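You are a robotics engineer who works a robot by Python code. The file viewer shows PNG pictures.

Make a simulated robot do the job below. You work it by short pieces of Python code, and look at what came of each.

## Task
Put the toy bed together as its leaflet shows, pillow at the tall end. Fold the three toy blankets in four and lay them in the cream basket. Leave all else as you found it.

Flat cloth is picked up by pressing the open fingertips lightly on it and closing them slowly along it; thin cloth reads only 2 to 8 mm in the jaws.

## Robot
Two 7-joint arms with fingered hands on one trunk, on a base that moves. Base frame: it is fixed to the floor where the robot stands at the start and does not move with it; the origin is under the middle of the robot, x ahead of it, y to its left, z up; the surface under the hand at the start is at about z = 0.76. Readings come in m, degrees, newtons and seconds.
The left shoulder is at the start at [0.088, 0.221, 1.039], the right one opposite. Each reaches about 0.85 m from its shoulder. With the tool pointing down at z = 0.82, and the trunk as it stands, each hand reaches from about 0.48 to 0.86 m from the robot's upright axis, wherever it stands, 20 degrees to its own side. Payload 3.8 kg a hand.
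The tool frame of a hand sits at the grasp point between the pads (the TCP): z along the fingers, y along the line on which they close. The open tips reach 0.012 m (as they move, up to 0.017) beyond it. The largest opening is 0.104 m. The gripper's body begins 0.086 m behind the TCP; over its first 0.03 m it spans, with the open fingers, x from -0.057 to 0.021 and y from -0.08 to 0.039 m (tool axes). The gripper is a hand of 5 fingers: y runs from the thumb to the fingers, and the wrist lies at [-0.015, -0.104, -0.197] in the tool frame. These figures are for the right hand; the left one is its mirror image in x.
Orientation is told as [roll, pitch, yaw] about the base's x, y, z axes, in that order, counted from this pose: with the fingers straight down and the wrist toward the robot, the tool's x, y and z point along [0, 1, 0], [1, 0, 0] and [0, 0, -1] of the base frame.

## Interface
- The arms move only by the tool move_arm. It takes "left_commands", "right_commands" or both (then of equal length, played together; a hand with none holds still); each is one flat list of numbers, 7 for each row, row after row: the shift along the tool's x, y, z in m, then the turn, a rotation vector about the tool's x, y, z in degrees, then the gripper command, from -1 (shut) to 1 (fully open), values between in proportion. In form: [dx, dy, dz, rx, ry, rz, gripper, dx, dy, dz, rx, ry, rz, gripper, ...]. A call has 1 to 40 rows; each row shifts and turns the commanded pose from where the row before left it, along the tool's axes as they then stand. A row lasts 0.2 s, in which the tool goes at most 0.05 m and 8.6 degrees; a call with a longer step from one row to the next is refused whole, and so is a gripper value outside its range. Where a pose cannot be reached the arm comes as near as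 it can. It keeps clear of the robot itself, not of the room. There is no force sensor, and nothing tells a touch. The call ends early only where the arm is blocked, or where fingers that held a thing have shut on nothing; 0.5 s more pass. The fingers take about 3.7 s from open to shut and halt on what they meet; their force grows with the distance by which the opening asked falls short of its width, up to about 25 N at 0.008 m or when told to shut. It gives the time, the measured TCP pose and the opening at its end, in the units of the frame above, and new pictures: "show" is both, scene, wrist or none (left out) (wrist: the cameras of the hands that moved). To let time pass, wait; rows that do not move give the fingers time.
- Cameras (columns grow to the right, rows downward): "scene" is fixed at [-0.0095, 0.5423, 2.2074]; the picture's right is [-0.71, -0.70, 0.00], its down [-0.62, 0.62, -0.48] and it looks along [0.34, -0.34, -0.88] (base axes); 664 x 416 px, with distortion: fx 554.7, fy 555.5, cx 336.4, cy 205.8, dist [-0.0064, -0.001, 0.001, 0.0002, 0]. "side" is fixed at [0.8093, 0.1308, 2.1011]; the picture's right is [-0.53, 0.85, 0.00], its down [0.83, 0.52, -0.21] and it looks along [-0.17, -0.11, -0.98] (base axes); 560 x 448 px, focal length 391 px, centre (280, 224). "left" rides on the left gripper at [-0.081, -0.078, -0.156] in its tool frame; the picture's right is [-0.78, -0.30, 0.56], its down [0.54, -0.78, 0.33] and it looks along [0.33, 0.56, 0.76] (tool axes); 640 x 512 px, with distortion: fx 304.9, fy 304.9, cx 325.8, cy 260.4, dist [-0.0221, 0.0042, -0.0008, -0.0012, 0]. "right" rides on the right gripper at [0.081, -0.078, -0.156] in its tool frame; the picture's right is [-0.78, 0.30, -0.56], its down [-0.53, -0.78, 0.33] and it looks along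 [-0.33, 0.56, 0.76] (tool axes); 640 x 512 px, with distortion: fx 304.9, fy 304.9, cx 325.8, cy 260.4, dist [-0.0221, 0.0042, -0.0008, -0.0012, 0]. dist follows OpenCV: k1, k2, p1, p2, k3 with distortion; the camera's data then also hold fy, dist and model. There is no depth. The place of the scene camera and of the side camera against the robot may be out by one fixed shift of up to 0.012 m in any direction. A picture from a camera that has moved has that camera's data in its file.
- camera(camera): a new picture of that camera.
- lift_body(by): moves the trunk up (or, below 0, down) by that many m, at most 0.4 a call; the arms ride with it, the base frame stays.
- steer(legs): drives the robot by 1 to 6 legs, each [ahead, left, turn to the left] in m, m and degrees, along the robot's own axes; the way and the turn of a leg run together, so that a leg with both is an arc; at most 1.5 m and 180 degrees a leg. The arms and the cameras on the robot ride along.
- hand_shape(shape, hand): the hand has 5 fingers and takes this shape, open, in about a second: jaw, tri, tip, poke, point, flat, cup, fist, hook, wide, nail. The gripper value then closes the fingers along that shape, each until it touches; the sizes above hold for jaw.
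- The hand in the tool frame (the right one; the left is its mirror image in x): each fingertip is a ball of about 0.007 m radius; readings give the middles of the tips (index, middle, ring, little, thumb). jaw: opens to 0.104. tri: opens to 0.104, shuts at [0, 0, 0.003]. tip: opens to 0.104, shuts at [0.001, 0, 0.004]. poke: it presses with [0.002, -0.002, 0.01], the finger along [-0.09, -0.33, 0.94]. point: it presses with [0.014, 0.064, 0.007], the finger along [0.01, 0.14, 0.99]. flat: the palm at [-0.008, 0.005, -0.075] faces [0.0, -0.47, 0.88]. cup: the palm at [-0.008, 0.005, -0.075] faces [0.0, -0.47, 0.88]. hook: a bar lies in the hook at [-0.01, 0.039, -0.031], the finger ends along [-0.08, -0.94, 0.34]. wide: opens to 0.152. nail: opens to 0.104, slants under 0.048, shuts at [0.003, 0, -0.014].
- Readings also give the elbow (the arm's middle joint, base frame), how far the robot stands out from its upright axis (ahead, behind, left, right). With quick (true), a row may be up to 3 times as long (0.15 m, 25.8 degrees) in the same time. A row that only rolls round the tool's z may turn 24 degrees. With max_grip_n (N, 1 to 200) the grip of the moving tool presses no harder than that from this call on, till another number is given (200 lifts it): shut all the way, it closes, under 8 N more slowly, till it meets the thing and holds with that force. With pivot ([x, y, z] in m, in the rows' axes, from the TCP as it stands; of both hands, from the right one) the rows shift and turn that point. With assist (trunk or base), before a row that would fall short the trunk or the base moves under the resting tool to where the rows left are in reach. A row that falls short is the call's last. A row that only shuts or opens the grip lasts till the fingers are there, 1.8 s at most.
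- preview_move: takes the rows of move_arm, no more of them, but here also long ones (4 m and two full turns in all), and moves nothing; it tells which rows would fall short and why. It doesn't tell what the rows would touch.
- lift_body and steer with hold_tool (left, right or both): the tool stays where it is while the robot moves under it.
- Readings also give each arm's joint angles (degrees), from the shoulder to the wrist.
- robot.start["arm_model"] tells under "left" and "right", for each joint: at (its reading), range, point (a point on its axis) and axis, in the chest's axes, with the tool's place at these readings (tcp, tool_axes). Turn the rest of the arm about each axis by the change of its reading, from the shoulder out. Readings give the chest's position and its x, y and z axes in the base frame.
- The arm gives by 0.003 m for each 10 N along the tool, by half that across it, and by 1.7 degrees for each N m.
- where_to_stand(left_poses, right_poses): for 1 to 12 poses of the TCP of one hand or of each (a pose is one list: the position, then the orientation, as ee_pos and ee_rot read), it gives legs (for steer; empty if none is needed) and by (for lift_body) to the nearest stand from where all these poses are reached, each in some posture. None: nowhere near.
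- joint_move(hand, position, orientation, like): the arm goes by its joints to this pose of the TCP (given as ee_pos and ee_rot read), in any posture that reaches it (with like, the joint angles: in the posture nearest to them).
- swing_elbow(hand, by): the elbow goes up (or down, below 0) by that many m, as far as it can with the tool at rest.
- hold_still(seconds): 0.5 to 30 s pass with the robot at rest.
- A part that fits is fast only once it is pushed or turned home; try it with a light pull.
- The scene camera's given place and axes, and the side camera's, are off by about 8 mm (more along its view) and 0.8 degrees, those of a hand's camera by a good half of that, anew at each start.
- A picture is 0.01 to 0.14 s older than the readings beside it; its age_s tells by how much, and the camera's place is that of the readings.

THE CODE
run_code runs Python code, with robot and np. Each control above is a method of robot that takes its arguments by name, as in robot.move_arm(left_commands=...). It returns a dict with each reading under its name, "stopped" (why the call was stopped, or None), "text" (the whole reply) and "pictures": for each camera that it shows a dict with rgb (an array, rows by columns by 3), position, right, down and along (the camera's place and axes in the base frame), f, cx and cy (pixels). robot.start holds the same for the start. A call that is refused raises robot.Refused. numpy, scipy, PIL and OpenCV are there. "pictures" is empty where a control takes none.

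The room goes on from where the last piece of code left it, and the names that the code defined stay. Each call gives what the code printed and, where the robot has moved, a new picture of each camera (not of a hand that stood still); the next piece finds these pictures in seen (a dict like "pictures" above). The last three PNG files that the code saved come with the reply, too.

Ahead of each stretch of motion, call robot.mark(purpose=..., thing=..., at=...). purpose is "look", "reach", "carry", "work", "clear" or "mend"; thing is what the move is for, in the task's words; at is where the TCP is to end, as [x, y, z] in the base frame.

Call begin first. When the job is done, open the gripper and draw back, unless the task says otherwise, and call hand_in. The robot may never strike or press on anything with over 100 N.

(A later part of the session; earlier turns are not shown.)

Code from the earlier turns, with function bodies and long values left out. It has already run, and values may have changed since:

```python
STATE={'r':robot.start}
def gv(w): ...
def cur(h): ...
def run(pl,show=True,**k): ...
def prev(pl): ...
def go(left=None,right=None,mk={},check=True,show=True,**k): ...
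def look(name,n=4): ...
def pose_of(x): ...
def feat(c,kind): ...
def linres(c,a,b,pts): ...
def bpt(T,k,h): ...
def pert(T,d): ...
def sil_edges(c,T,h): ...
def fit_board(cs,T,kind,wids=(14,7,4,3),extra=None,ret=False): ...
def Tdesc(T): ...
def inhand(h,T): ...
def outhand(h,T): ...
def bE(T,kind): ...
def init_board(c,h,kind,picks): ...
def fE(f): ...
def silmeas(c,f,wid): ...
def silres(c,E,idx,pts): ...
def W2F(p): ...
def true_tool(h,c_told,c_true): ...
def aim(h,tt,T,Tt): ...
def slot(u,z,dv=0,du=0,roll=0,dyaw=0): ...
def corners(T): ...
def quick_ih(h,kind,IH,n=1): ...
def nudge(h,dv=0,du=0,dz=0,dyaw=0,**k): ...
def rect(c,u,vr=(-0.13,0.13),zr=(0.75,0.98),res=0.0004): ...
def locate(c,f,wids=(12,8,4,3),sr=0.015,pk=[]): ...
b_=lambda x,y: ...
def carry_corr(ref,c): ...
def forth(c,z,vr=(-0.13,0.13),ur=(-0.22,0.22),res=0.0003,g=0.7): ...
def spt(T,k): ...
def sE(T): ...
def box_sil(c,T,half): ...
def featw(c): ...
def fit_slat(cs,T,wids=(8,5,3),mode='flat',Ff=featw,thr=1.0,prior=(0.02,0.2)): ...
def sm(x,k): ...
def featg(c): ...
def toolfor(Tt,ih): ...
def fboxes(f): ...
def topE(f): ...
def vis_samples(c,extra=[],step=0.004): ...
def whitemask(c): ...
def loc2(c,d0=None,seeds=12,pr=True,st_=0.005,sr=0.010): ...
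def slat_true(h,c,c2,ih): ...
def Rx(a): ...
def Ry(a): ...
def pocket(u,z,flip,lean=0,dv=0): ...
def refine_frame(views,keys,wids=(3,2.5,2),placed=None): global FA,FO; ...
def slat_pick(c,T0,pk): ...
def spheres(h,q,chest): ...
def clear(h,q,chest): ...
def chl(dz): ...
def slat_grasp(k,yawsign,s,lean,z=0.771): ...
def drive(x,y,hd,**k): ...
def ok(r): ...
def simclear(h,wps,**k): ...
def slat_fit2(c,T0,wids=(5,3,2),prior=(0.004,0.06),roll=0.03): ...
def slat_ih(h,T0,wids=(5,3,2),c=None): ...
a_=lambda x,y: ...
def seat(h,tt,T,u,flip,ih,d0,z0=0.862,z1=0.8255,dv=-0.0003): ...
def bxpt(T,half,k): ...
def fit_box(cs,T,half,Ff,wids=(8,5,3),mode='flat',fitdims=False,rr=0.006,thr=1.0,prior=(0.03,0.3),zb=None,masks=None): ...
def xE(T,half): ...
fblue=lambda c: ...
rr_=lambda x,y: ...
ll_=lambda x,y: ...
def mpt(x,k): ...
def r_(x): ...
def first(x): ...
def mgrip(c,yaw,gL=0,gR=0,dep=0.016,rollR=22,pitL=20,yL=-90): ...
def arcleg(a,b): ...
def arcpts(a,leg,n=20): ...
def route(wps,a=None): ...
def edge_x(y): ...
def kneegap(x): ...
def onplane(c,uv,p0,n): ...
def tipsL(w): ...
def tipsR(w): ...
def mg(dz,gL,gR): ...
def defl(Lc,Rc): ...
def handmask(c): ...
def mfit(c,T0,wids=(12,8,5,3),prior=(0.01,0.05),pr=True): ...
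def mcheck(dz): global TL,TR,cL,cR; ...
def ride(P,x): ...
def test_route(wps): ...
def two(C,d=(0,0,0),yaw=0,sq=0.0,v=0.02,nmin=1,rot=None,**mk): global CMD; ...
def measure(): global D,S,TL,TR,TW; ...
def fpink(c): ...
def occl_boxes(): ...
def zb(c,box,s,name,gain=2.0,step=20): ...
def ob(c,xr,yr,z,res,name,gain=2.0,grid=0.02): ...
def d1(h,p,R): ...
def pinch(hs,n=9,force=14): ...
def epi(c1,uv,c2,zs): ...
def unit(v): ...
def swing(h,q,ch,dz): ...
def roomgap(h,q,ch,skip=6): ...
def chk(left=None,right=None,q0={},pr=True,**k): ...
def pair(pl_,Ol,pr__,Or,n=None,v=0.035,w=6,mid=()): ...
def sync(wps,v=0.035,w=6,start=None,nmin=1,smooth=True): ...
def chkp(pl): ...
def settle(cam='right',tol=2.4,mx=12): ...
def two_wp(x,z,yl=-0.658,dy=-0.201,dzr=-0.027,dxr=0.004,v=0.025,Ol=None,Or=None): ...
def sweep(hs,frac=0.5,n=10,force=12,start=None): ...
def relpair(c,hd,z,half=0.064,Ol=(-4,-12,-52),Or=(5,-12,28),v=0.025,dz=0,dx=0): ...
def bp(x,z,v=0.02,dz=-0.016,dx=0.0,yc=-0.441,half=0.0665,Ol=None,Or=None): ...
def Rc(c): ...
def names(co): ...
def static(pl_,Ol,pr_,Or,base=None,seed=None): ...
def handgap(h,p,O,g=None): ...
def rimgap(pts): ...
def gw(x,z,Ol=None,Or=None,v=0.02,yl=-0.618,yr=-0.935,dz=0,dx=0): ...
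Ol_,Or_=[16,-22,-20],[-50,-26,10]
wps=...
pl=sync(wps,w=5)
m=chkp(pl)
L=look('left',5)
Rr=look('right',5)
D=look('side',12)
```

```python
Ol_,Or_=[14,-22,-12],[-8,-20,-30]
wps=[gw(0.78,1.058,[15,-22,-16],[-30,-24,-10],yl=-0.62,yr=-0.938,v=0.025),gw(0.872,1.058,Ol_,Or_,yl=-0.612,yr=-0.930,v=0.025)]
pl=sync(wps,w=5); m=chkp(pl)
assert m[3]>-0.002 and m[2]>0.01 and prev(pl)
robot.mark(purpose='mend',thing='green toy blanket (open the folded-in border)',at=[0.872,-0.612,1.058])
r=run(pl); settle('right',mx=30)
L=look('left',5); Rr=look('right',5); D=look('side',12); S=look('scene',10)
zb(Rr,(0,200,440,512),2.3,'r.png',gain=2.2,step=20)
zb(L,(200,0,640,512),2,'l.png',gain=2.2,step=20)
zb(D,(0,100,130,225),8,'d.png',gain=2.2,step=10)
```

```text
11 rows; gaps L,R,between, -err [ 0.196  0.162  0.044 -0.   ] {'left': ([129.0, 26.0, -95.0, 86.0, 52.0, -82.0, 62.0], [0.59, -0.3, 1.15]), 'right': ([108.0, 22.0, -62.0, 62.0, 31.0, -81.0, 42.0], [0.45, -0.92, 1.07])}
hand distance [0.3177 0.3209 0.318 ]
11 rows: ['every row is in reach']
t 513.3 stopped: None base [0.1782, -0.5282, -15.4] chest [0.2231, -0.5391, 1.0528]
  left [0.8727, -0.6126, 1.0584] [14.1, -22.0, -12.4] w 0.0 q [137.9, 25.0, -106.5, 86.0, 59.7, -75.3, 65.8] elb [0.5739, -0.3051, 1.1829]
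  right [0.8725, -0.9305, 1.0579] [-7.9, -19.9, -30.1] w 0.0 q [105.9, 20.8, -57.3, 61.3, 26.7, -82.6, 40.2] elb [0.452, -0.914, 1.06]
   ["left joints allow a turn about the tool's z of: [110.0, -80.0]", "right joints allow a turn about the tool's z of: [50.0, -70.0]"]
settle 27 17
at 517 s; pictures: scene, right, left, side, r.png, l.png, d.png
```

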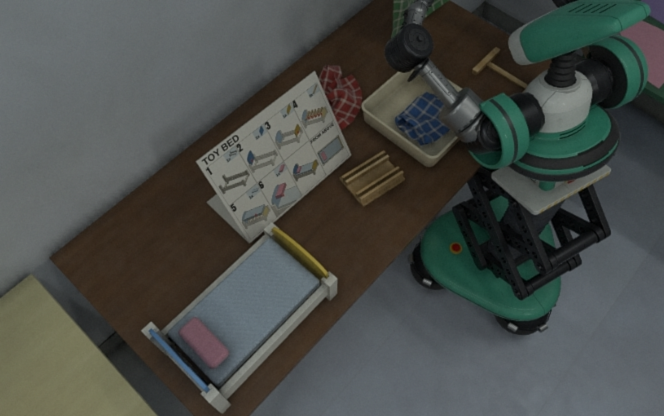

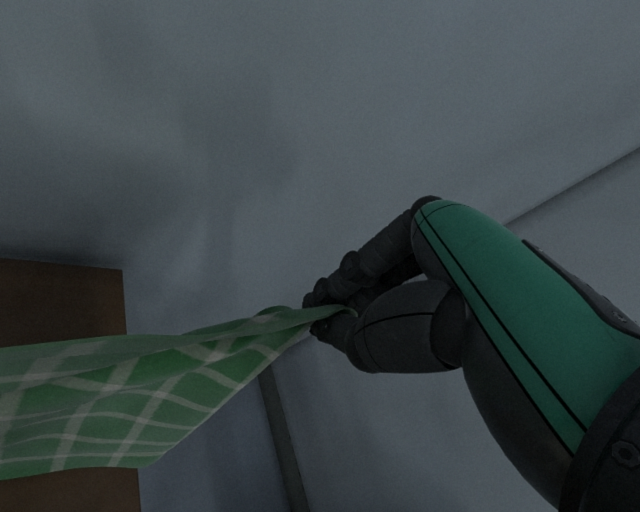

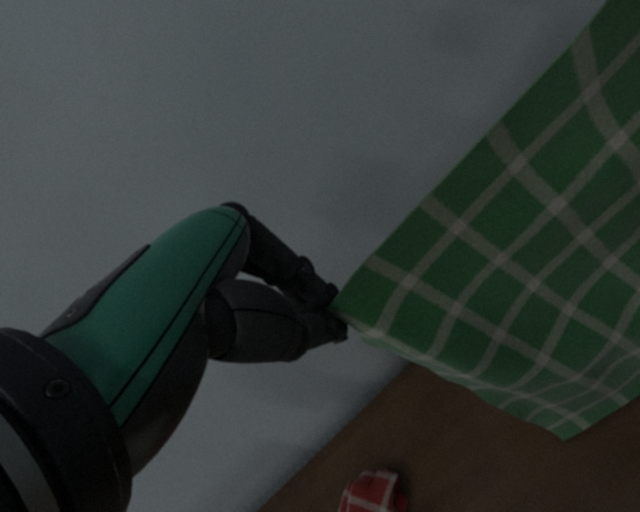

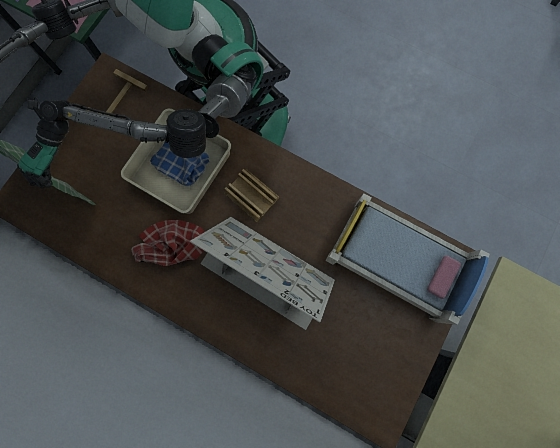

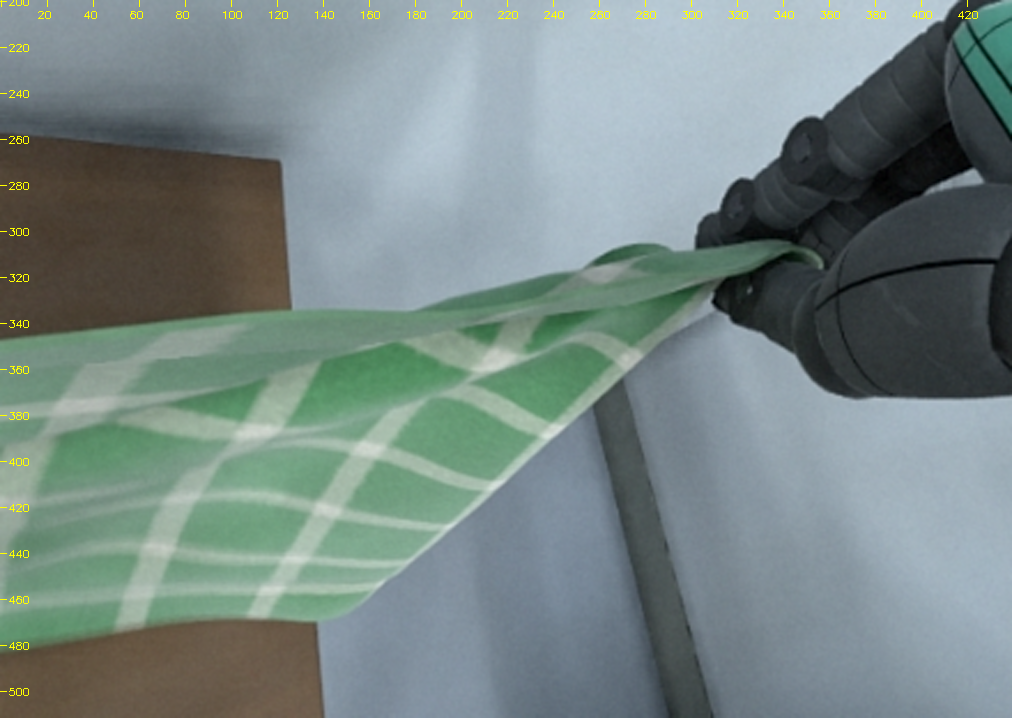

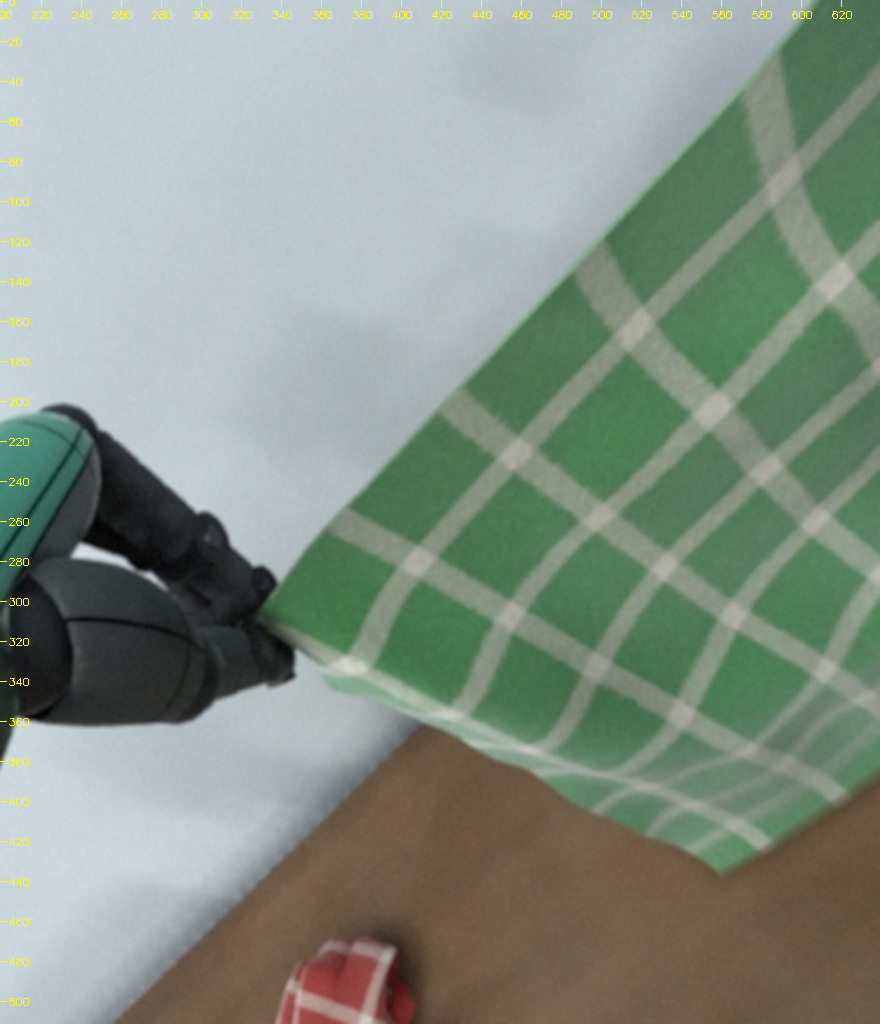

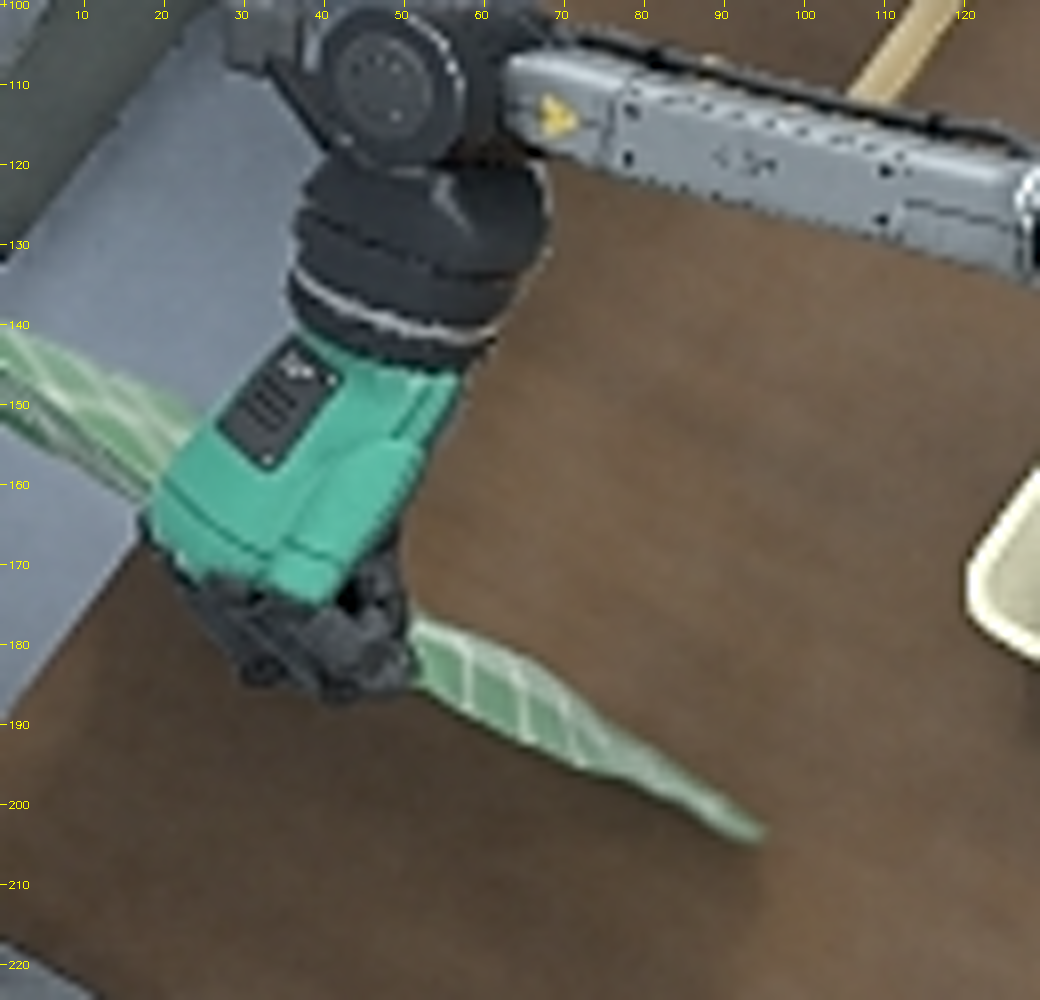

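```python
print(cur('left')[0], cur('right')[0])
Ol_,Or_=[14,-20,-14],[-8,-18,-30]
wps=[gw(0.842,1.029,Ol_,Or_,yl=-0.614,yr=-0.932,v=0.02),gw(0.785,1.008,Ol_,Or_,yl=-0.618,yr=-0.936,v=0.02),gw(0.652,0.878,Ol_,Or_,yl=-0.624,yr=-0.942,v=0.02)]
pl=sync(wps,w=5); m=chkp(pl); print(min(rimgap(handgap('left',a[0],a[1])) for a in pl['left']).round(3))
assert m[3]>-0.002 and m[2]>0.01 and prev(pl)
robot.mark(purpose='work',thing='green toy blanket (lay the lower half down)',at=[0.652,-0.624,0.878])
r=run(pl)
L=look('left',5); Rr=look('right',5); D=look('side',12); S=look('scene',10)
zb(Rr,(0,100,440,460),2.5,'r.png',gain=2.2,step=20)
ob(D,(0.58,0.94),(-1.04,-0.54),0.762,0.00045,'d.png',gain=2,grid=0.02)
```

```text
[ 0.8727 -0.6126  1.0584] [ 0.8725 -0.9305  1.0579]
16 rows; gaps L,R,between, -err [ 0.126  0.144  0.057 -0.   ] {'left': ([129.0, 21.0, -111.0, 128.0, 50.0, -98.0, 107.0], [0.59, -0.33, 1.14]), 'right': ([86.0, 68.0, -70.0, 127.0, 30.0, -85.0, 71.0], [0.26, -1.05, 1.01])}
hand distance [0.3179 0.318  0.318 ]
0.075
16 rows: ['every row is in reach']
t 520.4 stopped: None base [0.1781, -0.5282, -15.4] chest [0.2239, -0.5393, 1.0516]
  left [0.6525, -0.6251, 0.8775] [13.9, -20.2, -13.6] w 0.0 q [132.8, 19.3, -113.2, 128.0, 52.2, -95.8, 109.5] elb [0.587, -0.3361, 1.1598]
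  right [0.6522, -0.9419, 0.8771] [-7.9, -18.0, -29.9] w 0.0 q [72.8, 65.9, -56.0, 127.4, 27.6, -87.1, 66.2] elb [0.258, -1.0439, 0.9779]
   ["left joints allow a turn about the tool's z of: [260.0, -70.0]", "right joints allow a turn about the tool's z of: [40.0, -230.0]"]
at 521 s; pictures: scene, right, left, side, r.png, d.png
```

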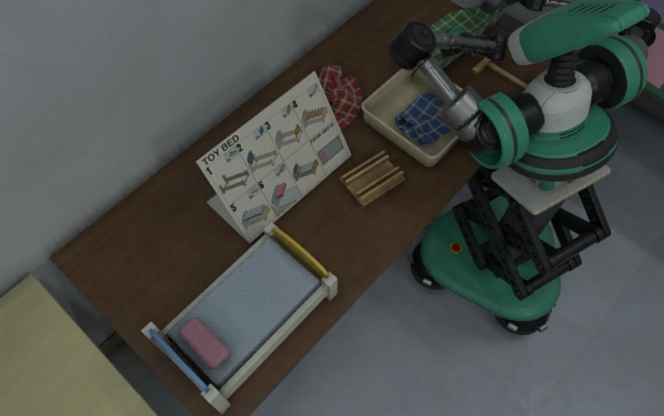

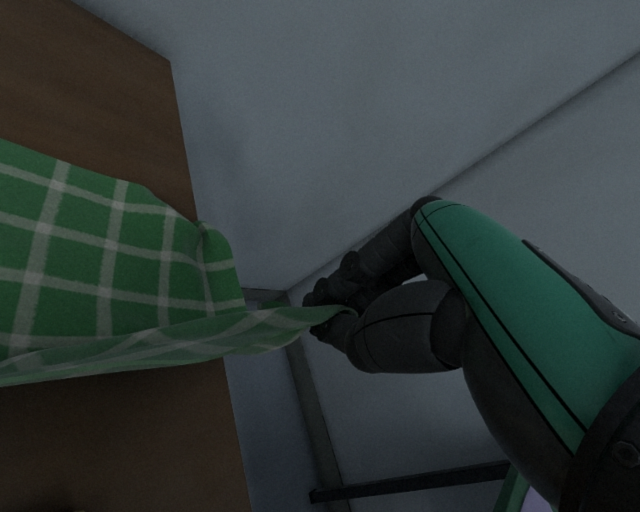

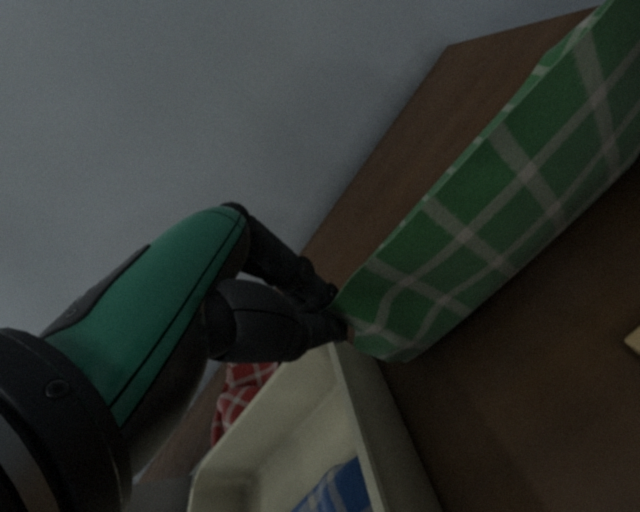

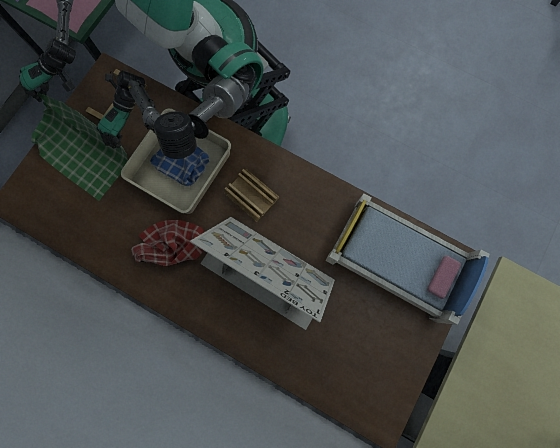

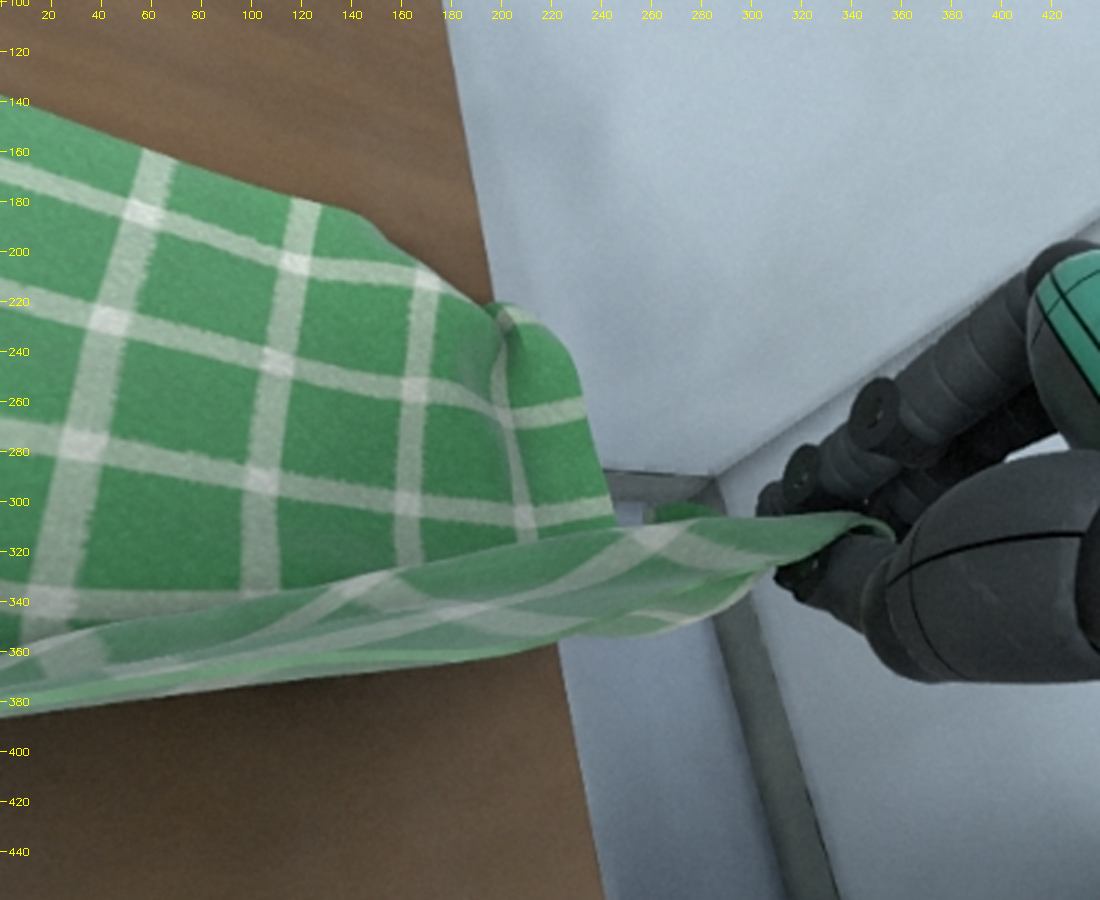

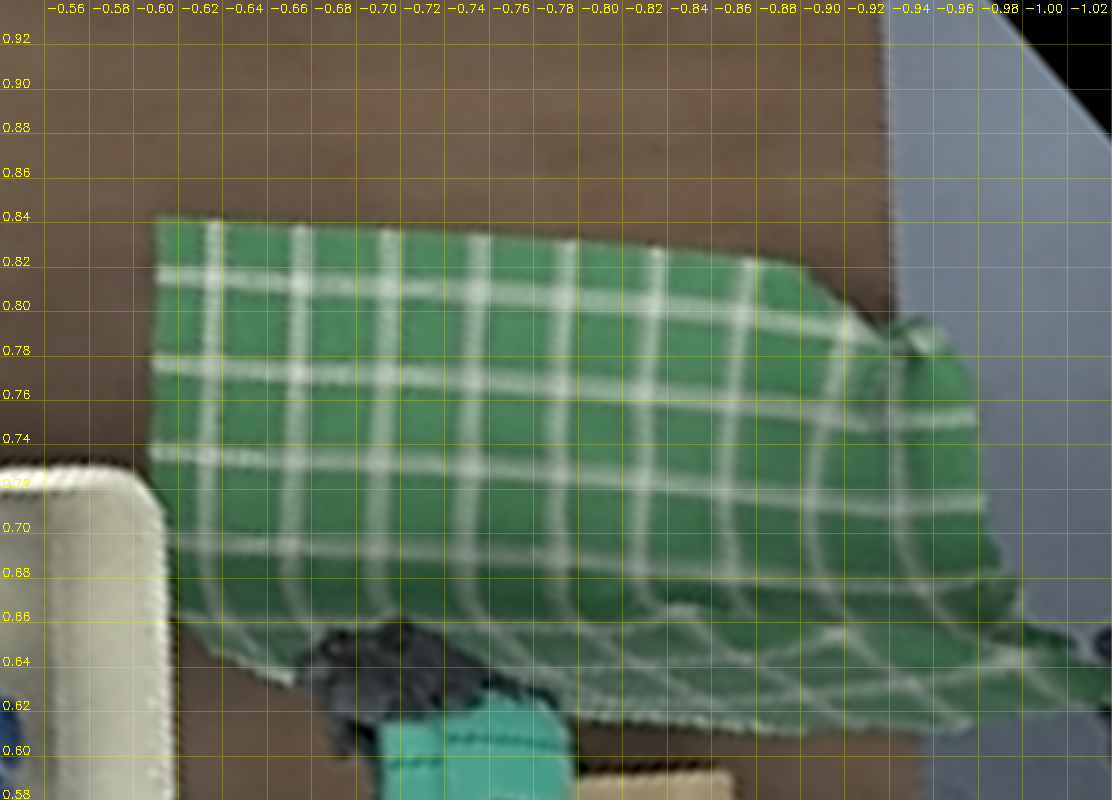

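```python
wps=[gw(0.735,0.876,[14,-8,-10],[-8,-6,-28],yl=-0.623,yr=-0.941,dx=-0.01,v=0.02),gw(0.802,0.836,[12,6,-8],[-8,6,-26],yl=-0.623,yr=-0.940,dx=-0.02,v=0.016),gw(0.832,0.794,[10,15,-6],[-8,14,-24],yl=-0.623,yr=-0.940,dx=-0.024,dz=-0.003,v=0.012)]
pl=sync(wps,w=5); m=chkp(pl); print(min(rimgap(handgap('left',a[0],a[1])) for a in pl['left']).round(3))
assert m[3]>-0.002 and m[2]>0.005 and prev(pl)
robot.mark(purpose='work',thing='green toy blanket (first fold)',at=[0.832,-0.623,0.794])
r=run(pl)
L=look('left',5); Rr=look('right',5); D=look('side',12)
zb(L,(240,150,640,512),2.6,'l.png',gain=2.2,step=20)
zb(Rr,(0,150,440,512),2.5,'r.png',gain=2.2,step=20)
ob(D,(0.58,0.94),(-1.04,-0.54),0.765,0.00045,'d.png',gain=2,grid=0.02)
```

```text
15 rows; gaps L,R,between, -err [ 0.108  0.107  0.057 -0.   ] {'left': ([107.0, 17.0, -98.0, 66.0, 71.0, -79.0, 57.0], [0.61, -0.36, 1.05]), 'right': ([93.0, 26.0, -70.0, 53.0, 54.0, -79.0, 31.0], [0.44, -0.93, 0.99])}
hand distance [0.3168 0.3182 0.3179]
0.075
15 rows: ['every row is in reach']
t 524.1 stopped: None base [0.1781, -0.5282, -15.4] chest [0.2232, -0.5392, 1.053]
  left [0.8317, -0.6235, 0.794] [9.8, 15.0, -6.1] w 0.0 q [113.3, 15.7, -108.5, 66.4, 79.5, -74.1, 58.8] elb [0.6089, -0.362, 1.072]
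  right [0.8081, -0.9396, 0.7915] [-7.9, 14.0, -23.8] w 0.0 q [88.2, 23.7, -59.1, 53.1, 45.3, -81.8, 28.0] elb [0.437, -0.924, 0.9739]
   ["left joints allow a turn about the tool's z of: [80.0, -50.0]", "right joints allow a turn about the tool's z of: [40.0, -40.0]"]
at 524 s; pictures: scene, right, left, side, l.png, r.png, d.png
```

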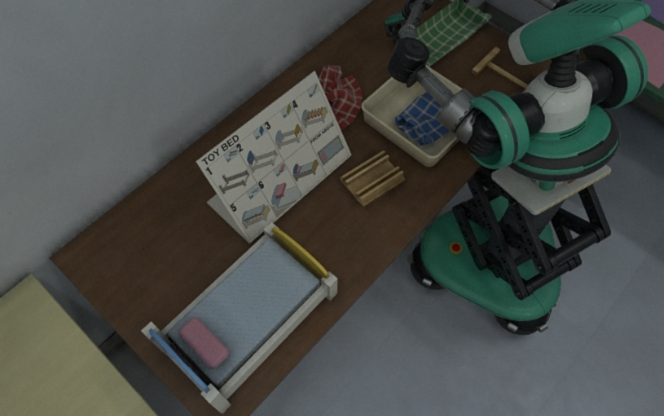

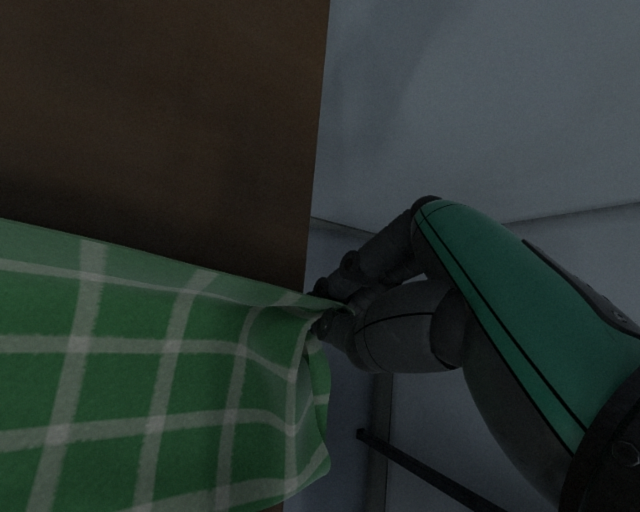

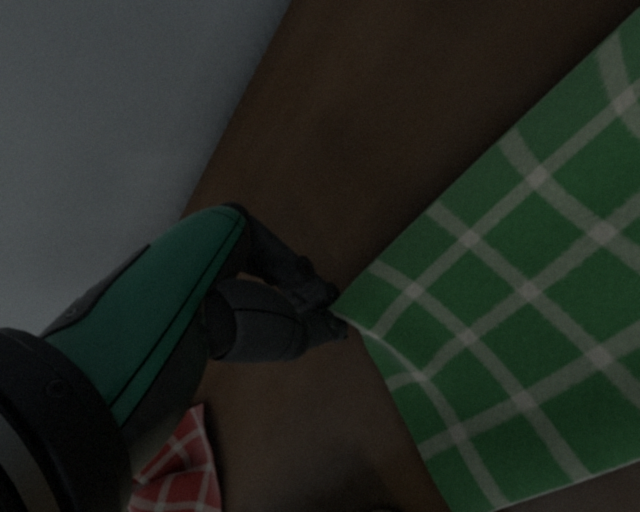

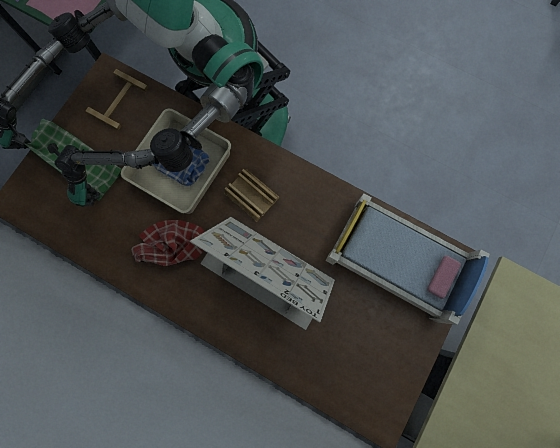

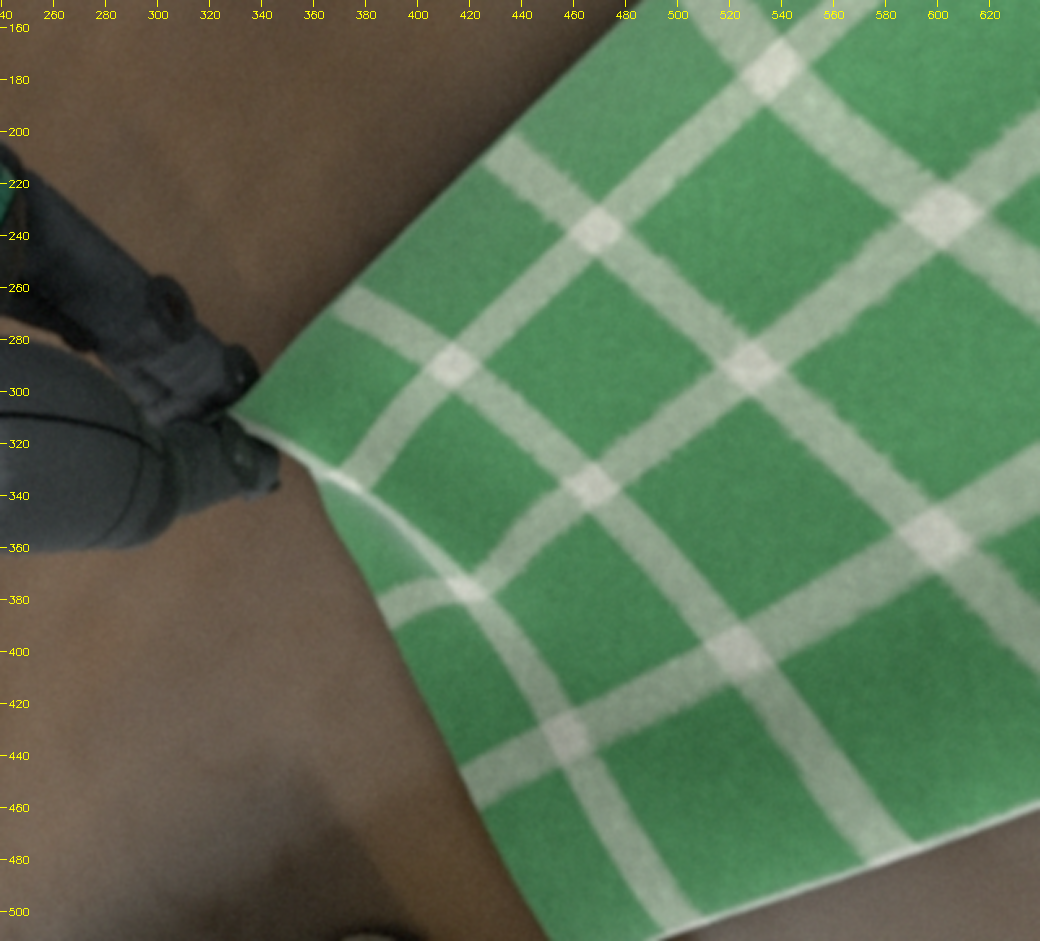

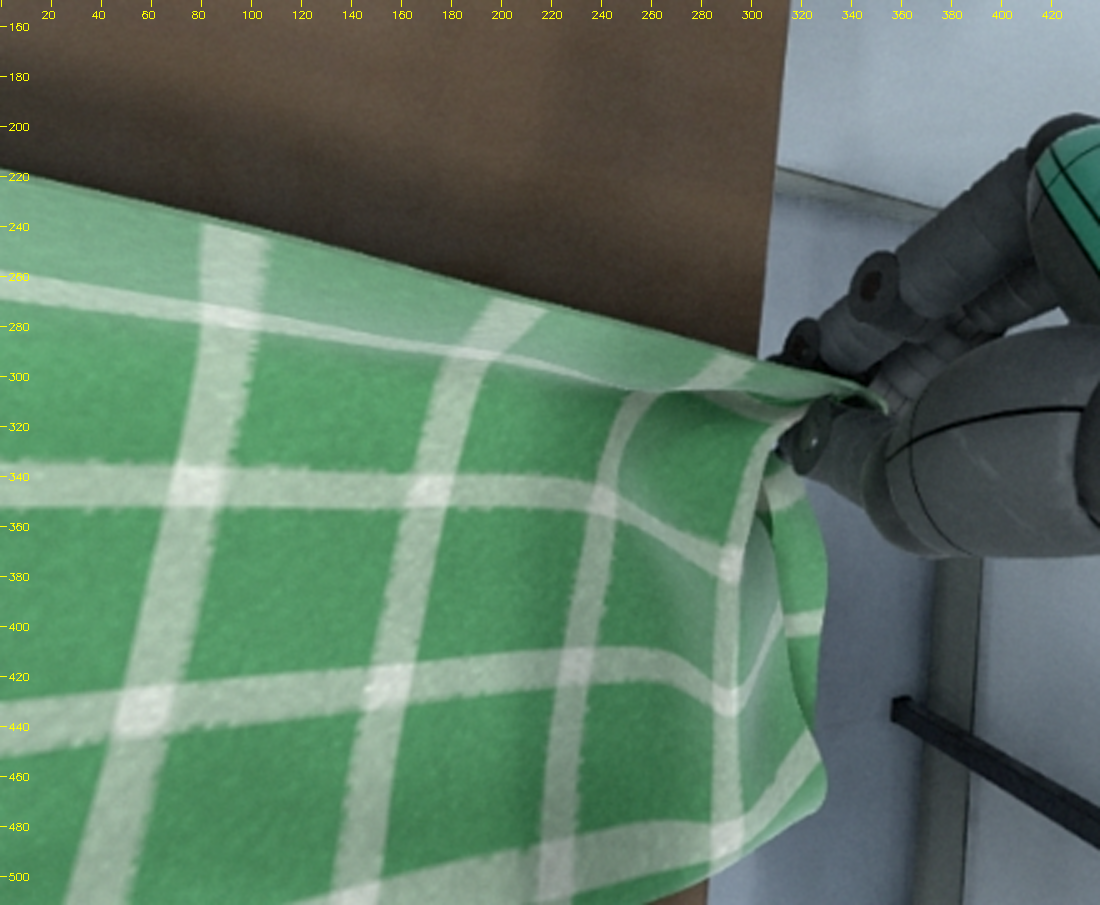

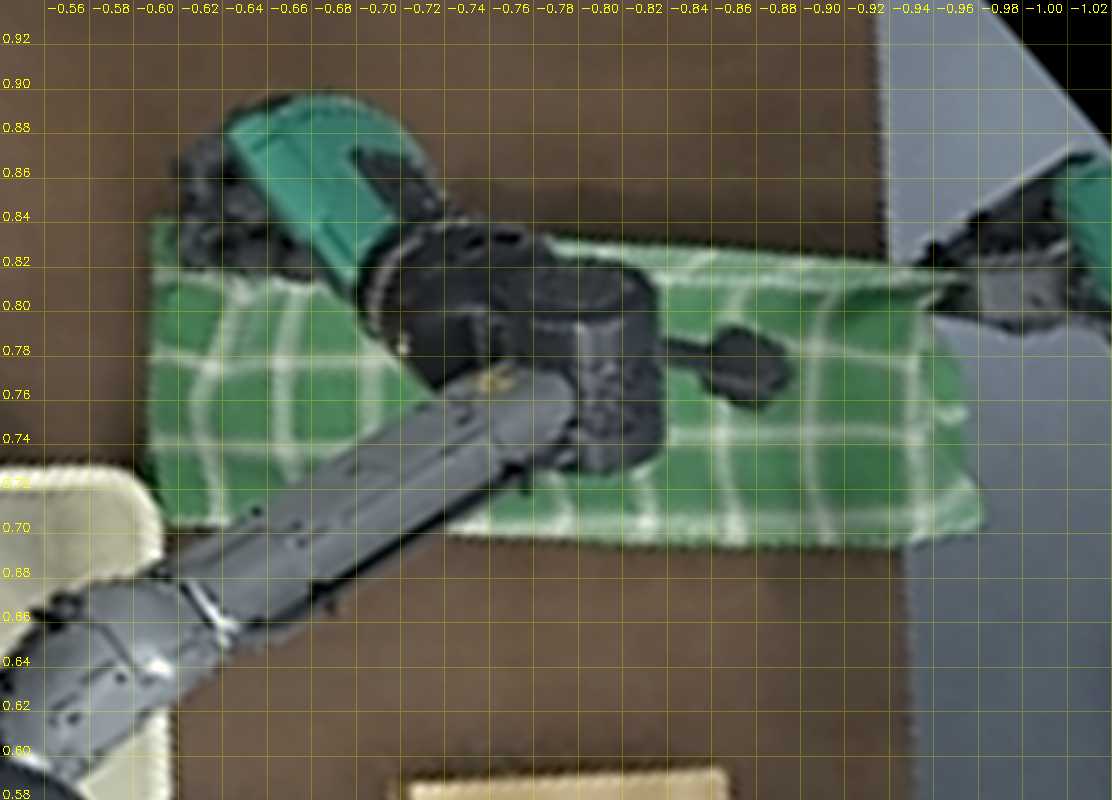

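```python
pl_,Rl=cur('left'); pr_,Rq=cur('right')
robot.mark(purpose='clear',thing='green toy blanket',at=[0.85,-0.615,0.86])
r=go(left=[(pl_+[0.002,0,-0.005],Rl,-1,0.01),(pl_+[0.002,0,-0.005],Rl,gv(0.028))],right=[(pr_+[0.002,0,-0.005],Rq,-1,0.01),(pr_+[0.002,0,-0.005],Rq,gv(0.028))],nmin=6,show=False)
L=look('left',3); Rr=look('right',3)
zb(L,(240,200,520,460),3,'l0.png',gain=2.2,step=20)
zb(Rr,(140,200,420,460),3,'r0.png',gain=2.2,step=20)
print(STATE['r']['left_gripper_width'],STATE['r']['right_gripper_width'])
```

```text
6 rows: ['every row is in reach']
0.0274 0.0292
at 527 s; pictures: scene, right, left, side, l0.png, r0.png
```

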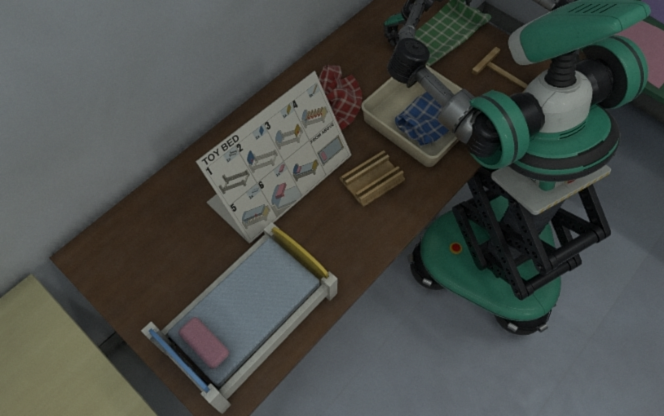

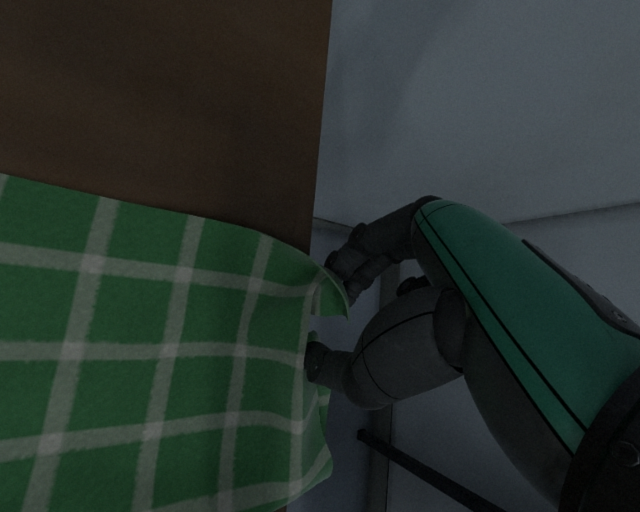

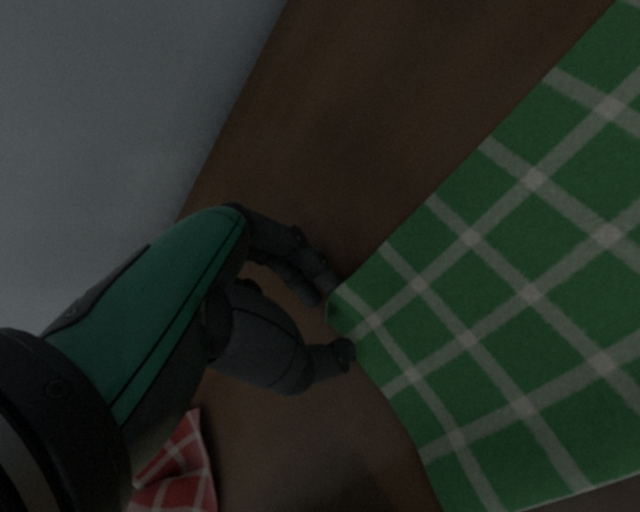

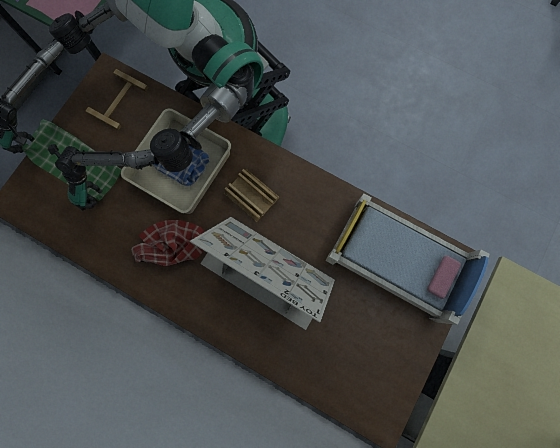

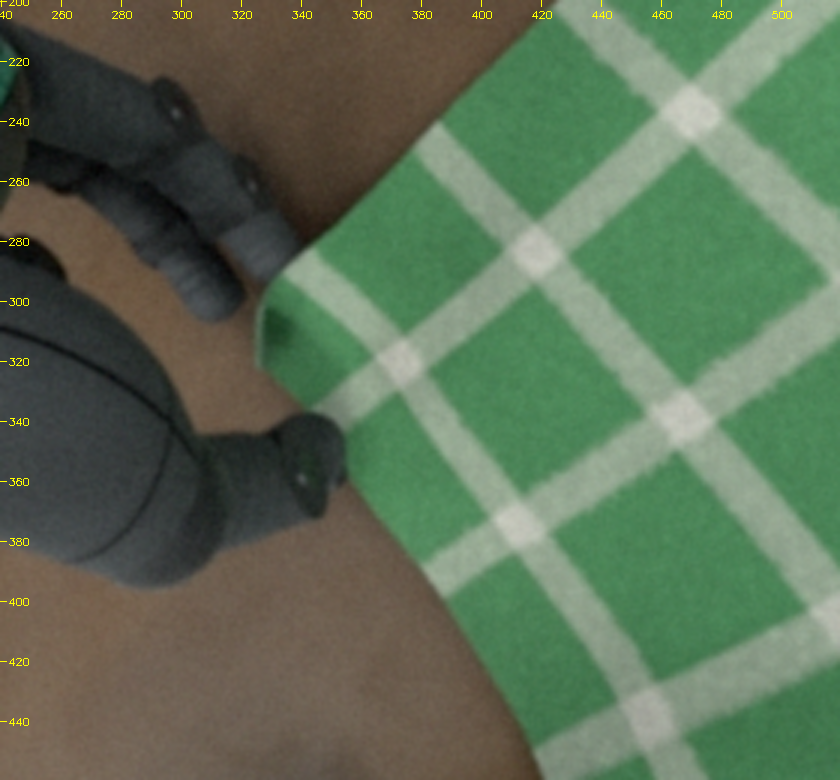

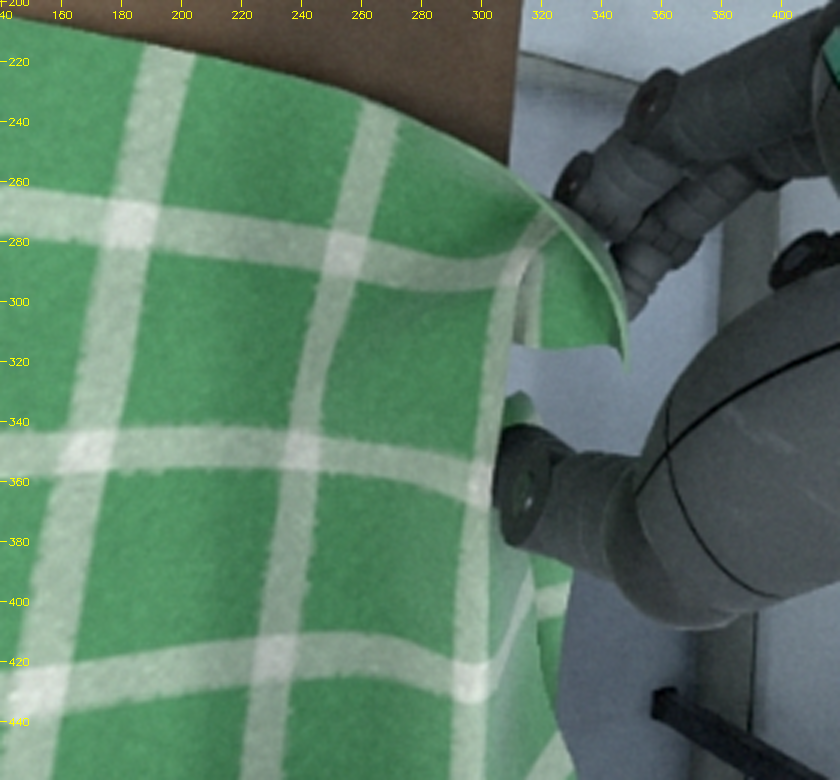

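```python
pl_,Rl=cur('left'); pr_,Rq=cur('right')
wl=[(pl_+[0.018,0.008,0.012],Rl,gv(0.03),0.015),([0.85,-0.612,0.84],[4,6,-35],gv(0.036),0.03),([0.828,-0.625,0.835],[0,0,-92],gv(0.044),0.03)]
wr=[(pr_+[0.02,-0.012,0.008],Rq,gv(0.03),0.015),([0.81,-0.94,0.87],[0,4,-24],gv(0.036),0.03),([0.69,-0.77,0.89],[4,-6,-30],gv(0.044),0.04)]
m,Q=chk(left=wl,right=wr)
assert m[3]>-0.002 and m[2]>0.01
robot.mark(purpose='reach',thing='green toy blanket (end corners for the second fold)',at=[0.825,-0.63,0.7725])
r=go(left=wl,right=wr)
L=look('left',5); Rr=look('right',5); D=look('side',12)
ob(L,(0.66,0.90),(-0.80,-0.56),0.765,0.00025,'l.png',gain=2.2,grid=0.02)
ob(Rr,(0.66,0.90),(-1.0,-0.56),0.765,0.0004,'r.png',gain=2.2,grid=0.02)
ob(D,(0.58,0.94),(-1.04,-0.54),0.765,0.00045,'d.png',gain=2,grid=0.02)
```

```text
15 rows; gaps L,R,between, -err [ 0.095  0.096  0.059 -0.   ] {'left': ([96.0, 28.0, -75.0, 63.0, 104.0, -69.0, -47.0], [0.61, -0.3, 1.01]), 'right': ([92.0, 42.0, -71.0, 119.0, 43.0, -96.0, 82.0], [0.38, -0.99, 1.0])}
15 rows: ['every row is in reach']
t 530.2 stopped: None base [0.1782, -0.5282, -15.4] chest [0.223, -0.5391, 1.0533]
  left [0.8281, -0.6251, 0.8353] [0.0, 0.2, -92.0] w 0.0418 q [101.9, 29.2, -85.2, 63.0, 112.6, -65.1, -48.8] elb [0.608, -0.294, 1.028]
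  right [0.6904, -0.7693, 0.8903] [3.9, -5.9, -30.0] w 0.0428 q [80.4, 37.2, -58.0, 118.3, 35.2, -102.3, 75.1] elb [0.383, -0.9738, 0.952]
   ["left joints allow a turn about the tool's z of: [30.0, -170.0]", "right joints allow a turn about the tool's z of: [100.0, -230.0]"]
at 530 s; pictures: scene, right, left, side, l.png, r.png, d.png
```

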